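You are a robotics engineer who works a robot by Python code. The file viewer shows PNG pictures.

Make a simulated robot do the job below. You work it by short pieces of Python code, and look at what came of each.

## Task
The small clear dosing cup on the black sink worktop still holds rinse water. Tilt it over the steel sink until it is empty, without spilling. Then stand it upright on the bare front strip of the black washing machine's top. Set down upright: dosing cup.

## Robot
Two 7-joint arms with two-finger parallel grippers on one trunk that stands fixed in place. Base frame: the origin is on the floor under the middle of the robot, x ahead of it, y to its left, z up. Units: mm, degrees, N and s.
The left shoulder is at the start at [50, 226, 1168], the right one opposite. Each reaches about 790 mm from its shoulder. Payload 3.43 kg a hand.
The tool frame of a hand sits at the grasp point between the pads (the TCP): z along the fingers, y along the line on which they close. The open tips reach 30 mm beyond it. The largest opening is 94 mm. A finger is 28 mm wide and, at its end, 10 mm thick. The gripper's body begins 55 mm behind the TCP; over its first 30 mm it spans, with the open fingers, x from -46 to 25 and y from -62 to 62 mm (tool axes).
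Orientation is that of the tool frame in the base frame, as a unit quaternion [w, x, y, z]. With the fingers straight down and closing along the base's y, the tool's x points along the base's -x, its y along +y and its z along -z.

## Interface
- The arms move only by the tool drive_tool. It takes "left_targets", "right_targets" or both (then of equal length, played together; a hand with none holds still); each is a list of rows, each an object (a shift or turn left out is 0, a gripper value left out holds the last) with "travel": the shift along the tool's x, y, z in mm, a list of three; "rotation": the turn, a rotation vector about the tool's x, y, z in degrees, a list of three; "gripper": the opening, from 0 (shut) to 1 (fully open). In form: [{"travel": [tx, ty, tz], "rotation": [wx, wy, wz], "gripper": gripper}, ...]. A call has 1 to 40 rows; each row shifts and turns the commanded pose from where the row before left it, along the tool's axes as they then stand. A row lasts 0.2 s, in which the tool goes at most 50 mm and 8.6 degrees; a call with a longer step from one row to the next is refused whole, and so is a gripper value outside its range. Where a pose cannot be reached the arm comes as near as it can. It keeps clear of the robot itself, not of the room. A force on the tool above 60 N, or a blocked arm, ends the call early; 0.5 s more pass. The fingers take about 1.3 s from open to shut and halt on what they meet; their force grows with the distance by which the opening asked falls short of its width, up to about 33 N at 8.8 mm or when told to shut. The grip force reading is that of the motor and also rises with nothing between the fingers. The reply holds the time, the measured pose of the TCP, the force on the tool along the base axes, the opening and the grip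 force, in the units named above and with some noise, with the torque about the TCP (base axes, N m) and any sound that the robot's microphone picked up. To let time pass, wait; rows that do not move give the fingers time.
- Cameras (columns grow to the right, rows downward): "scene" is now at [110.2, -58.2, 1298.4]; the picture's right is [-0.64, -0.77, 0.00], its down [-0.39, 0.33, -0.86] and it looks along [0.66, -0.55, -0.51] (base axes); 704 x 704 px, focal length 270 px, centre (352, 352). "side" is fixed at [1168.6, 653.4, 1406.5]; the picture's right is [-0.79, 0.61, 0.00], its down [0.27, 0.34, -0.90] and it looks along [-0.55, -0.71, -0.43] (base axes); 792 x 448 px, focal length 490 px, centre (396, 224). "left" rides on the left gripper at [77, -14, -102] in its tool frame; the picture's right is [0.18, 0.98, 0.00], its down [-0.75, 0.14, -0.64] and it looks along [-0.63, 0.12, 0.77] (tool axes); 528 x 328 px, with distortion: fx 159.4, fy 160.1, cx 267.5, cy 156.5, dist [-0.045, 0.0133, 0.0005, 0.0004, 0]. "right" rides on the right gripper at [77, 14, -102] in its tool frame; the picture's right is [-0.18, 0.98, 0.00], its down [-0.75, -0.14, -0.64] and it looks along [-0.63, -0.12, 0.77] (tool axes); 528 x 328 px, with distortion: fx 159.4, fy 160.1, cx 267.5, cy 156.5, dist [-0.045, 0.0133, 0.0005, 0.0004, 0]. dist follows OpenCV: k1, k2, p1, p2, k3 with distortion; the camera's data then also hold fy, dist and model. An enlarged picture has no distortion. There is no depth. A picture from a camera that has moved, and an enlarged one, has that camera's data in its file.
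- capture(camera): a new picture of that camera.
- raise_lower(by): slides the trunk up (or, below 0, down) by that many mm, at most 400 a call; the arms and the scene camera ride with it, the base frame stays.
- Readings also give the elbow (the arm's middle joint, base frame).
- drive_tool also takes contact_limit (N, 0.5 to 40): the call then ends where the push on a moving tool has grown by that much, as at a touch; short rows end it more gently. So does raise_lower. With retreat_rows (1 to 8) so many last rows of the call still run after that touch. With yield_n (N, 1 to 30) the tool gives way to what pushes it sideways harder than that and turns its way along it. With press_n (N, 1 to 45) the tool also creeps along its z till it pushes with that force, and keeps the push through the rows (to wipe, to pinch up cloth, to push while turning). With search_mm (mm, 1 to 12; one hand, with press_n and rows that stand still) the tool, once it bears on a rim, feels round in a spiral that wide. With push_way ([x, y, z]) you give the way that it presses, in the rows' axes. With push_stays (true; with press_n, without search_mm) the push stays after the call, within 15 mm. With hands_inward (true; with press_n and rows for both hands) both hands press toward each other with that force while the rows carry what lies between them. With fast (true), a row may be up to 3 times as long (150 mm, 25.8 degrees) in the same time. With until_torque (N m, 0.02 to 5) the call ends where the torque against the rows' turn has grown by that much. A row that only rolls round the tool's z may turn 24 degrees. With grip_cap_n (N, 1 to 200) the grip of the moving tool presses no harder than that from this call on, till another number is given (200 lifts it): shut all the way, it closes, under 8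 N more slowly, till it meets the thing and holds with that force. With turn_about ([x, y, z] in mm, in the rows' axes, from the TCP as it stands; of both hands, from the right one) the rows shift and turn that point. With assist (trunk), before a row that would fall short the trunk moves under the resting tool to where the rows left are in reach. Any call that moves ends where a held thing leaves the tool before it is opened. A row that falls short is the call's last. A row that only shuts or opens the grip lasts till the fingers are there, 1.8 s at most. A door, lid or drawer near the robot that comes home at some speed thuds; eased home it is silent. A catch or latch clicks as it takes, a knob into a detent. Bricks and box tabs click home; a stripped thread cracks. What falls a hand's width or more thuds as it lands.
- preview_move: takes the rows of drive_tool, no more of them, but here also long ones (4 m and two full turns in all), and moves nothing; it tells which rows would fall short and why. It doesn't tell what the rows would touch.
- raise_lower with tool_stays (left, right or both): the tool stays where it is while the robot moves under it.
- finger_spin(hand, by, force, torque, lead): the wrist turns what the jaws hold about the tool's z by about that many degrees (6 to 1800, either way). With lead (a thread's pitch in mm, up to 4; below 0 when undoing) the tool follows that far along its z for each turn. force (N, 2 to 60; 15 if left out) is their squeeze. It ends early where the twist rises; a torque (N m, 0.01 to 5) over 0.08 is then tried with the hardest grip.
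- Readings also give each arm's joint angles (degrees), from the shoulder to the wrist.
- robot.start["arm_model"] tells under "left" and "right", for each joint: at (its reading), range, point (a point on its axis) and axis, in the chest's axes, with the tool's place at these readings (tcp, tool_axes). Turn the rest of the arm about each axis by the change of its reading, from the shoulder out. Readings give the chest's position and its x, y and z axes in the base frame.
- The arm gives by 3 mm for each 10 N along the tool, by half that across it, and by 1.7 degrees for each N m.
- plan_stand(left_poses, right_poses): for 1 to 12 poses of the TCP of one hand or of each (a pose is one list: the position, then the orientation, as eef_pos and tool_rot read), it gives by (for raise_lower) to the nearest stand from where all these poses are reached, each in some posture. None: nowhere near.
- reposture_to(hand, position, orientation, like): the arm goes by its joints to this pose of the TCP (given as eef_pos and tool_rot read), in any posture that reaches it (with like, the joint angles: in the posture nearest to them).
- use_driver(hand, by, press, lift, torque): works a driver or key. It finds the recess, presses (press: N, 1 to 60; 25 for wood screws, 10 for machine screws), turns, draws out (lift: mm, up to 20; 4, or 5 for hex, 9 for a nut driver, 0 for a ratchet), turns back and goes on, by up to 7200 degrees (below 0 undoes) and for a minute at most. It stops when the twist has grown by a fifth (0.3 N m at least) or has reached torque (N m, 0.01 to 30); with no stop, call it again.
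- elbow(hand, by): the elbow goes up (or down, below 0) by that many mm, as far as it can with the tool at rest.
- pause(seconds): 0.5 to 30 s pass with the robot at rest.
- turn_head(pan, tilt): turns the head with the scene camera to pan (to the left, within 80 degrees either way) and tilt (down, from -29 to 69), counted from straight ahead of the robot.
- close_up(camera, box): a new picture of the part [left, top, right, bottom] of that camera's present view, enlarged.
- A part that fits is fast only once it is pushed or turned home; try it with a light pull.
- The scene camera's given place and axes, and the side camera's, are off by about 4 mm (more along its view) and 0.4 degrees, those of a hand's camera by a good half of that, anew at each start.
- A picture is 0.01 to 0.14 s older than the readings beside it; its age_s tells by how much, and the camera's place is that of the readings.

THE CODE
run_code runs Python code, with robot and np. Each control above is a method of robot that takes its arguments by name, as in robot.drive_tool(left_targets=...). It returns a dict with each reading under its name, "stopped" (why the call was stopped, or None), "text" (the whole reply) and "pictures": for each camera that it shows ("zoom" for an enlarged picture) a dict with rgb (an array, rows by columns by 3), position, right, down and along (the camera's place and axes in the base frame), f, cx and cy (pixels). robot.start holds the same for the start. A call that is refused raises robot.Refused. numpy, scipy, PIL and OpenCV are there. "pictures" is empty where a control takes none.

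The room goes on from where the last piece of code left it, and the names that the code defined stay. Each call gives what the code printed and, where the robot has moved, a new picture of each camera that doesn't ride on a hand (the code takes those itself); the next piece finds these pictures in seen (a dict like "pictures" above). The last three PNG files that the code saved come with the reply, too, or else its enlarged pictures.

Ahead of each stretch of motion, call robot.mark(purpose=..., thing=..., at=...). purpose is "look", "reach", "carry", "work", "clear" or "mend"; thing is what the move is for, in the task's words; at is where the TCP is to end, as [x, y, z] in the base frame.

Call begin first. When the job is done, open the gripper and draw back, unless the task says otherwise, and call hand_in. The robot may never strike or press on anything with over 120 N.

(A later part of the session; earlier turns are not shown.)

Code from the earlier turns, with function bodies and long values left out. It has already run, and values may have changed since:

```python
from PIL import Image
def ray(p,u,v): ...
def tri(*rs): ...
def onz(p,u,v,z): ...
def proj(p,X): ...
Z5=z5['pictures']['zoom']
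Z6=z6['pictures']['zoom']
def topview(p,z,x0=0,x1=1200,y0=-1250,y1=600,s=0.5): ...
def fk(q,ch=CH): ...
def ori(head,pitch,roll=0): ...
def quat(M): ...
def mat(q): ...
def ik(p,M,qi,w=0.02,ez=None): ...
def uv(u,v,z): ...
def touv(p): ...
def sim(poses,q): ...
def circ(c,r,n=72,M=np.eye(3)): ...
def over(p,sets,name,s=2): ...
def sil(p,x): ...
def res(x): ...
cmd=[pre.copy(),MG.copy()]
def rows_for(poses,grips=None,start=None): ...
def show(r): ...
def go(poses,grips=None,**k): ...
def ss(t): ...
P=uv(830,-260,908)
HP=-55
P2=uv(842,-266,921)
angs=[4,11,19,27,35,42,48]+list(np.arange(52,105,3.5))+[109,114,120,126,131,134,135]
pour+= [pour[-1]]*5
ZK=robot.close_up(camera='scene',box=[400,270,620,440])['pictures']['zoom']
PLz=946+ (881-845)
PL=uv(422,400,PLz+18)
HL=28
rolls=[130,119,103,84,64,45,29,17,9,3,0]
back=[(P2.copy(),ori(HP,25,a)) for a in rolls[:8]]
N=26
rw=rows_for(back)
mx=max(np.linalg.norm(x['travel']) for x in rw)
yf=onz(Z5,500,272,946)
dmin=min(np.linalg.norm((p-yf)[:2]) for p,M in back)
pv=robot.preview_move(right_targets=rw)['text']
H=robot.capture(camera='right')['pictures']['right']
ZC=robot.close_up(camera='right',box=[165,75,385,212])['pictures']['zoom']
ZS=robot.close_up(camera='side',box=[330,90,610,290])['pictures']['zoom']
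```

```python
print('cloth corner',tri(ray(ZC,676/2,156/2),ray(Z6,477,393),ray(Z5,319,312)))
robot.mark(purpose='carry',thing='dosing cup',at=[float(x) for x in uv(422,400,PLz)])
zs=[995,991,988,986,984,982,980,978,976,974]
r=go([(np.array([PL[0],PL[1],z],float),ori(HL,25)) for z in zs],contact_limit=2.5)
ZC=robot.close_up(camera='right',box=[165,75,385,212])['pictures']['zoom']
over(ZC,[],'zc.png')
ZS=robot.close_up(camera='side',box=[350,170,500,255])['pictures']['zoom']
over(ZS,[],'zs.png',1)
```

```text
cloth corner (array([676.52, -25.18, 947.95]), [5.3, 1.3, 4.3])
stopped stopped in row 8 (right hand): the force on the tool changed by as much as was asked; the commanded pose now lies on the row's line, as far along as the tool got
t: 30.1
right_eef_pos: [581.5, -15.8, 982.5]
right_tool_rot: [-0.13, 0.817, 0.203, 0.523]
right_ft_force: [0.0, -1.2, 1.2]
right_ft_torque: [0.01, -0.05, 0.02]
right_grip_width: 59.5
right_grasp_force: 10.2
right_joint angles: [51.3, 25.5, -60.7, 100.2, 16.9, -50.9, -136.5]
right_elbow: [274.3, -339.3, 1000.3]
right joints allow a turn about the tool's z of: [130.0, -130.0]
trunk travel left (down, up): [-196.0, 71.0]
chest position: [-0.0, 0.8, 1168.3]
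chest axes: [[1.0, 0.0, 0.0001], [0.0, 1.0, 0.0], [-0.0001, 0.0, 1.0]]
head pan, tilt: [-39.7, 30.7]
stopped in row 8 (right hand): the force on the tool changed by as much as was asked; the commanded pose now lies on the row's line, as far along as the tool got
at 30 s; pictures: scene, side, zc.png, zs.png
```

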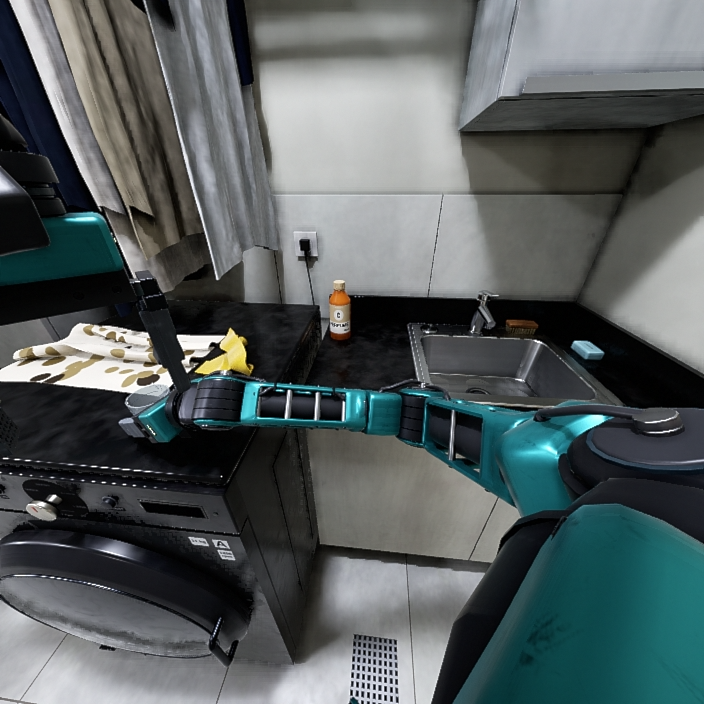

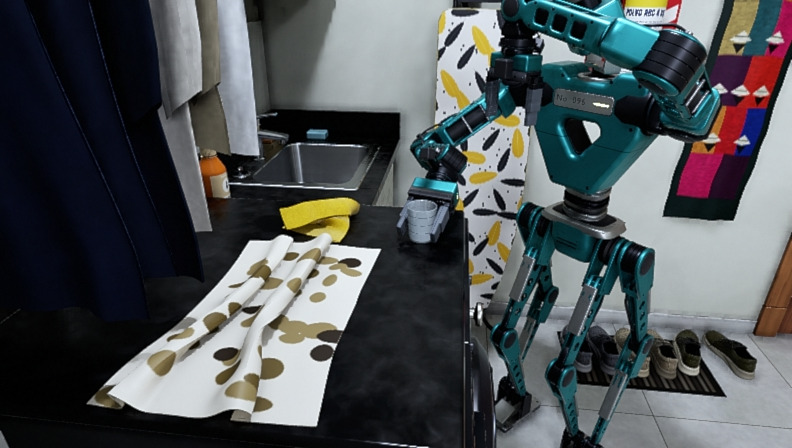

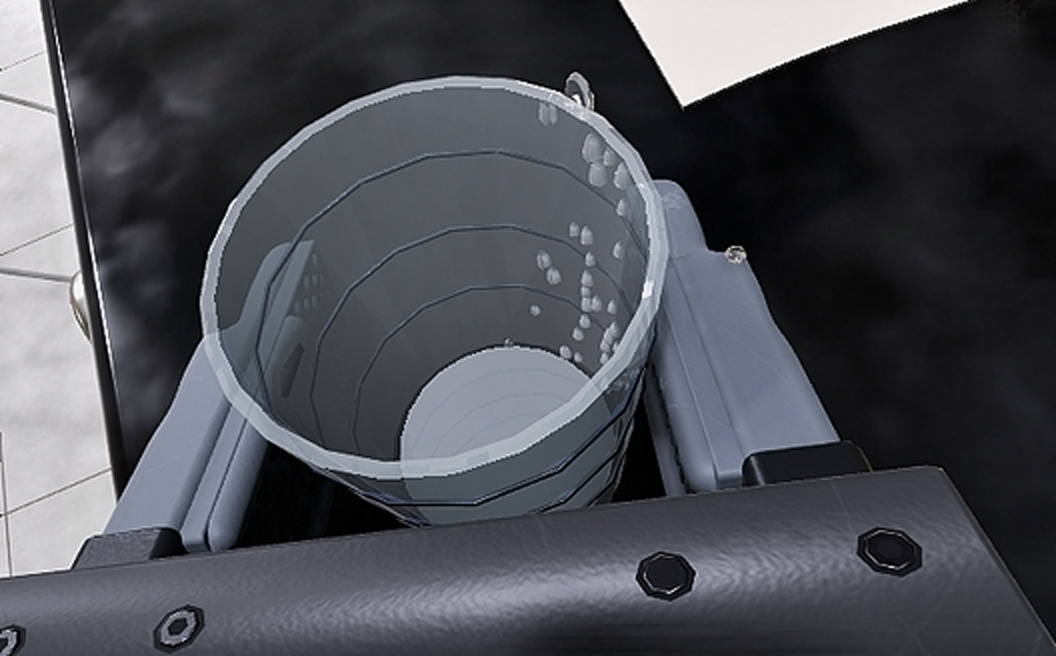

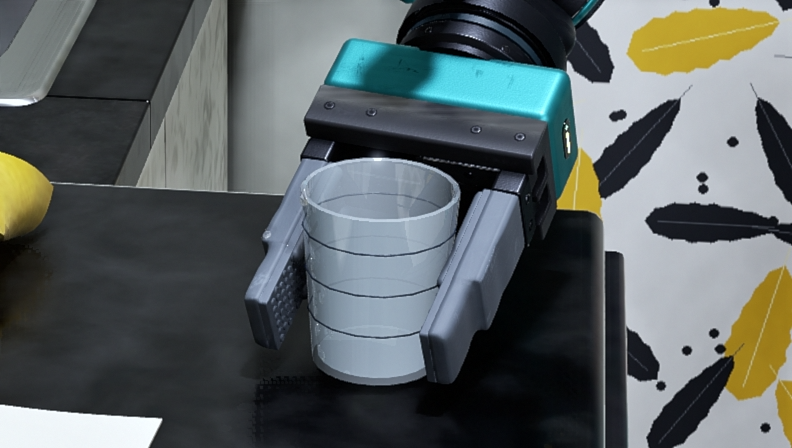

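```python
p0,M0=cmd[0].copy(),cmd[1].copy()
END=p0-M0[:,2]*130
poses=[(p0,M0)]+[(p0+(END-p0)*ss(i/7),M0) for i in range(1,8)]
gr=[1.0]+[None]*7
pv=robot.preview_move(right_targets=rows_for(poses,gr))['text'];print(pv)
assert 'every row' in pv
robot.mark(purpose='clear',thing='dosing cup',at=[float(x) for x in END])
r=go(poses,gr)
H=robot.capture(camera='right')['pictures']['right']
Image.fromarray(H['rgb']).resize((1056,656),Image.LANCZOS).save('h.png')
ZS=robot.close_up(camera='side',box=[200,100,500,270])['pictures']['zoom']
over(ZS,[],'zs.png',1)
ZK=robot.close_up(camera='scene',box=[290,250,640,450])['pictures']['zoom']
over(ZK,[],'zk.png',1)
```

```text
every row is in reach
stopped None
t: 32.8
right_eef_pos: [476.7, -72.0, 1037.8]
right_tool_rot: [-0.13, 0.817, 0.203, 0.523]
right_ft_force: [0.7, 0.6, 1.4]
right_ft_torque: [-0.03, 0.01, 0.02]
right_grip_width: 93.9
right_grasp_force: 0.1
right_joint angles: [48.7, 41.7, -56.4, 130.0, 20.8, -64.8, -130.6]
right_elbow: [233.0, -413.5, 1017.5]
right joints allow a turn about the tool's z of: [150.0, -120.0]
trunk travel left (down, up): [-196.0, 71.0]
chest position: [0.1, 0.8, 1168.3]
chest axes: [[1.0, 0.0, 0.0], [0.0, 1.0, 0.0], [0.0, 0.0, 1.0]]
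head pan, tilt: [-39.7, 30.7]
at 33 s; pictures: scene, side, h.png, zs.png, zk.png
```

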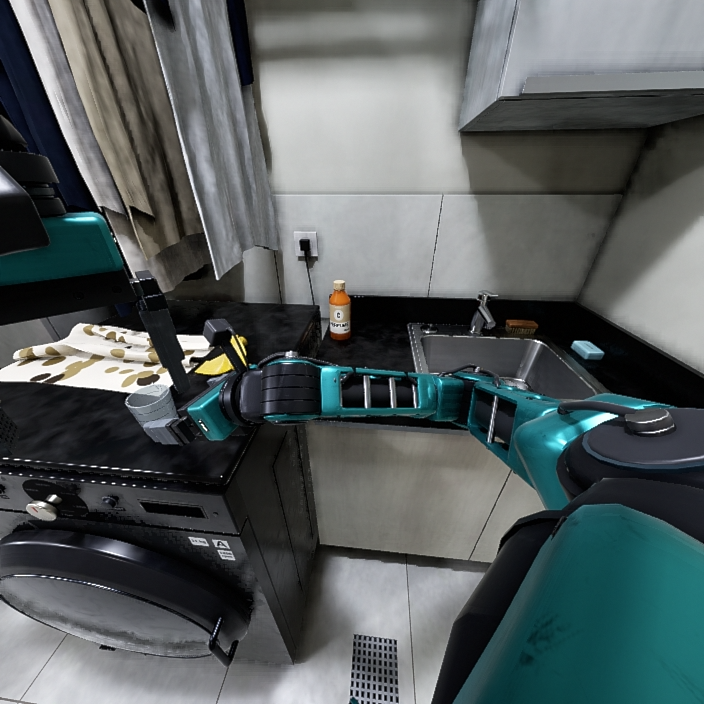

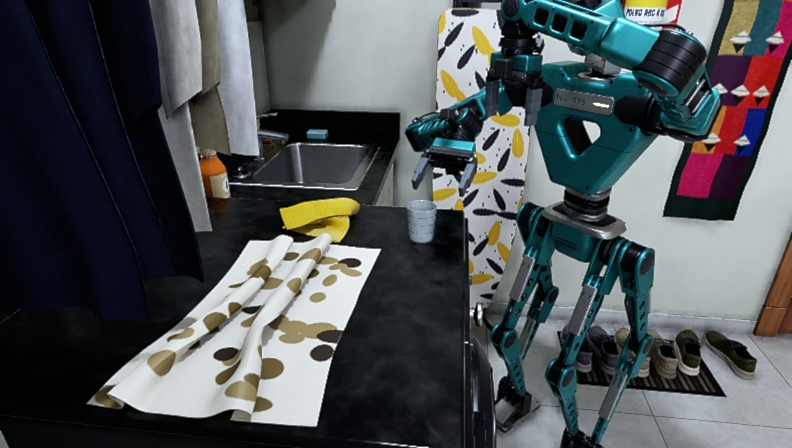

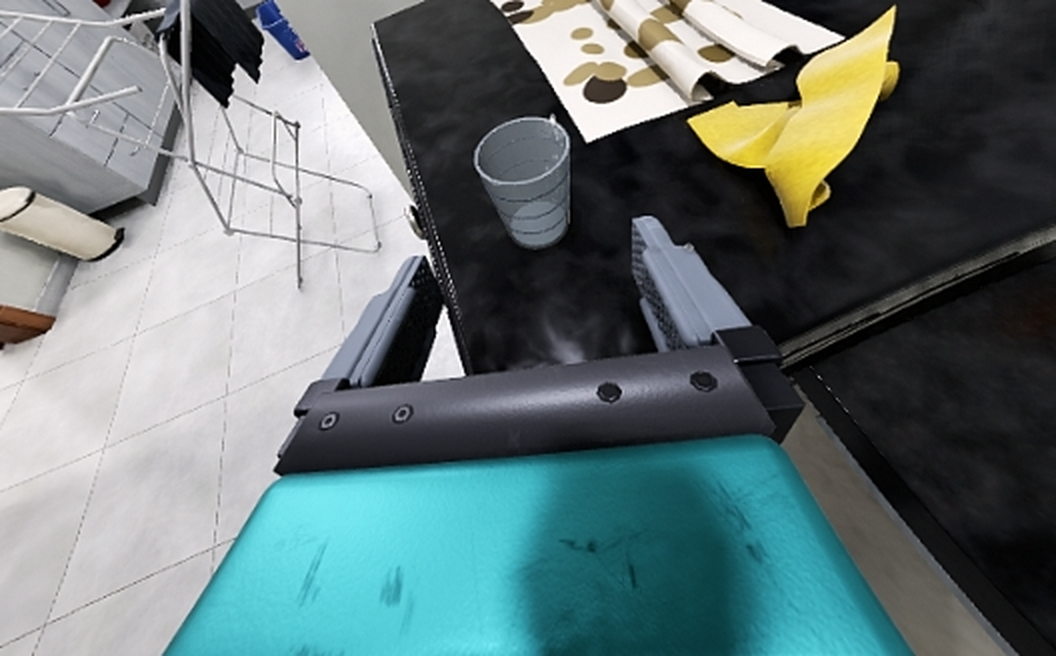

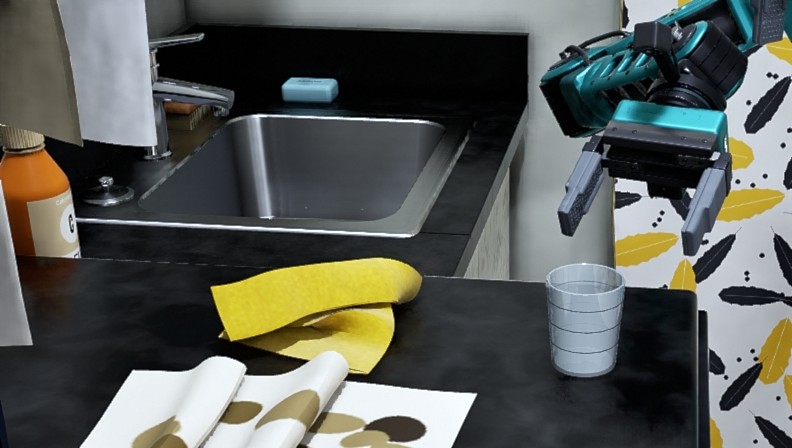

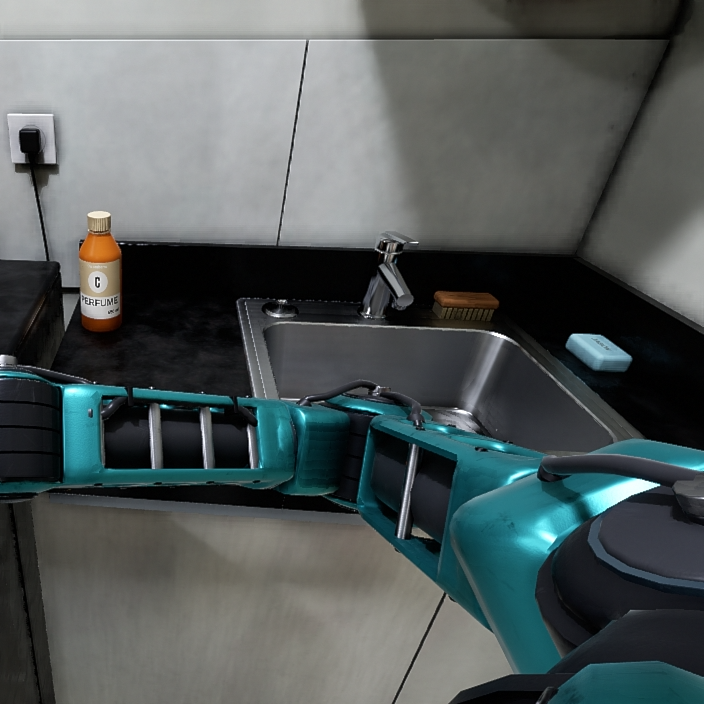

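Request:
hand_in()

```text
Handed in.
```

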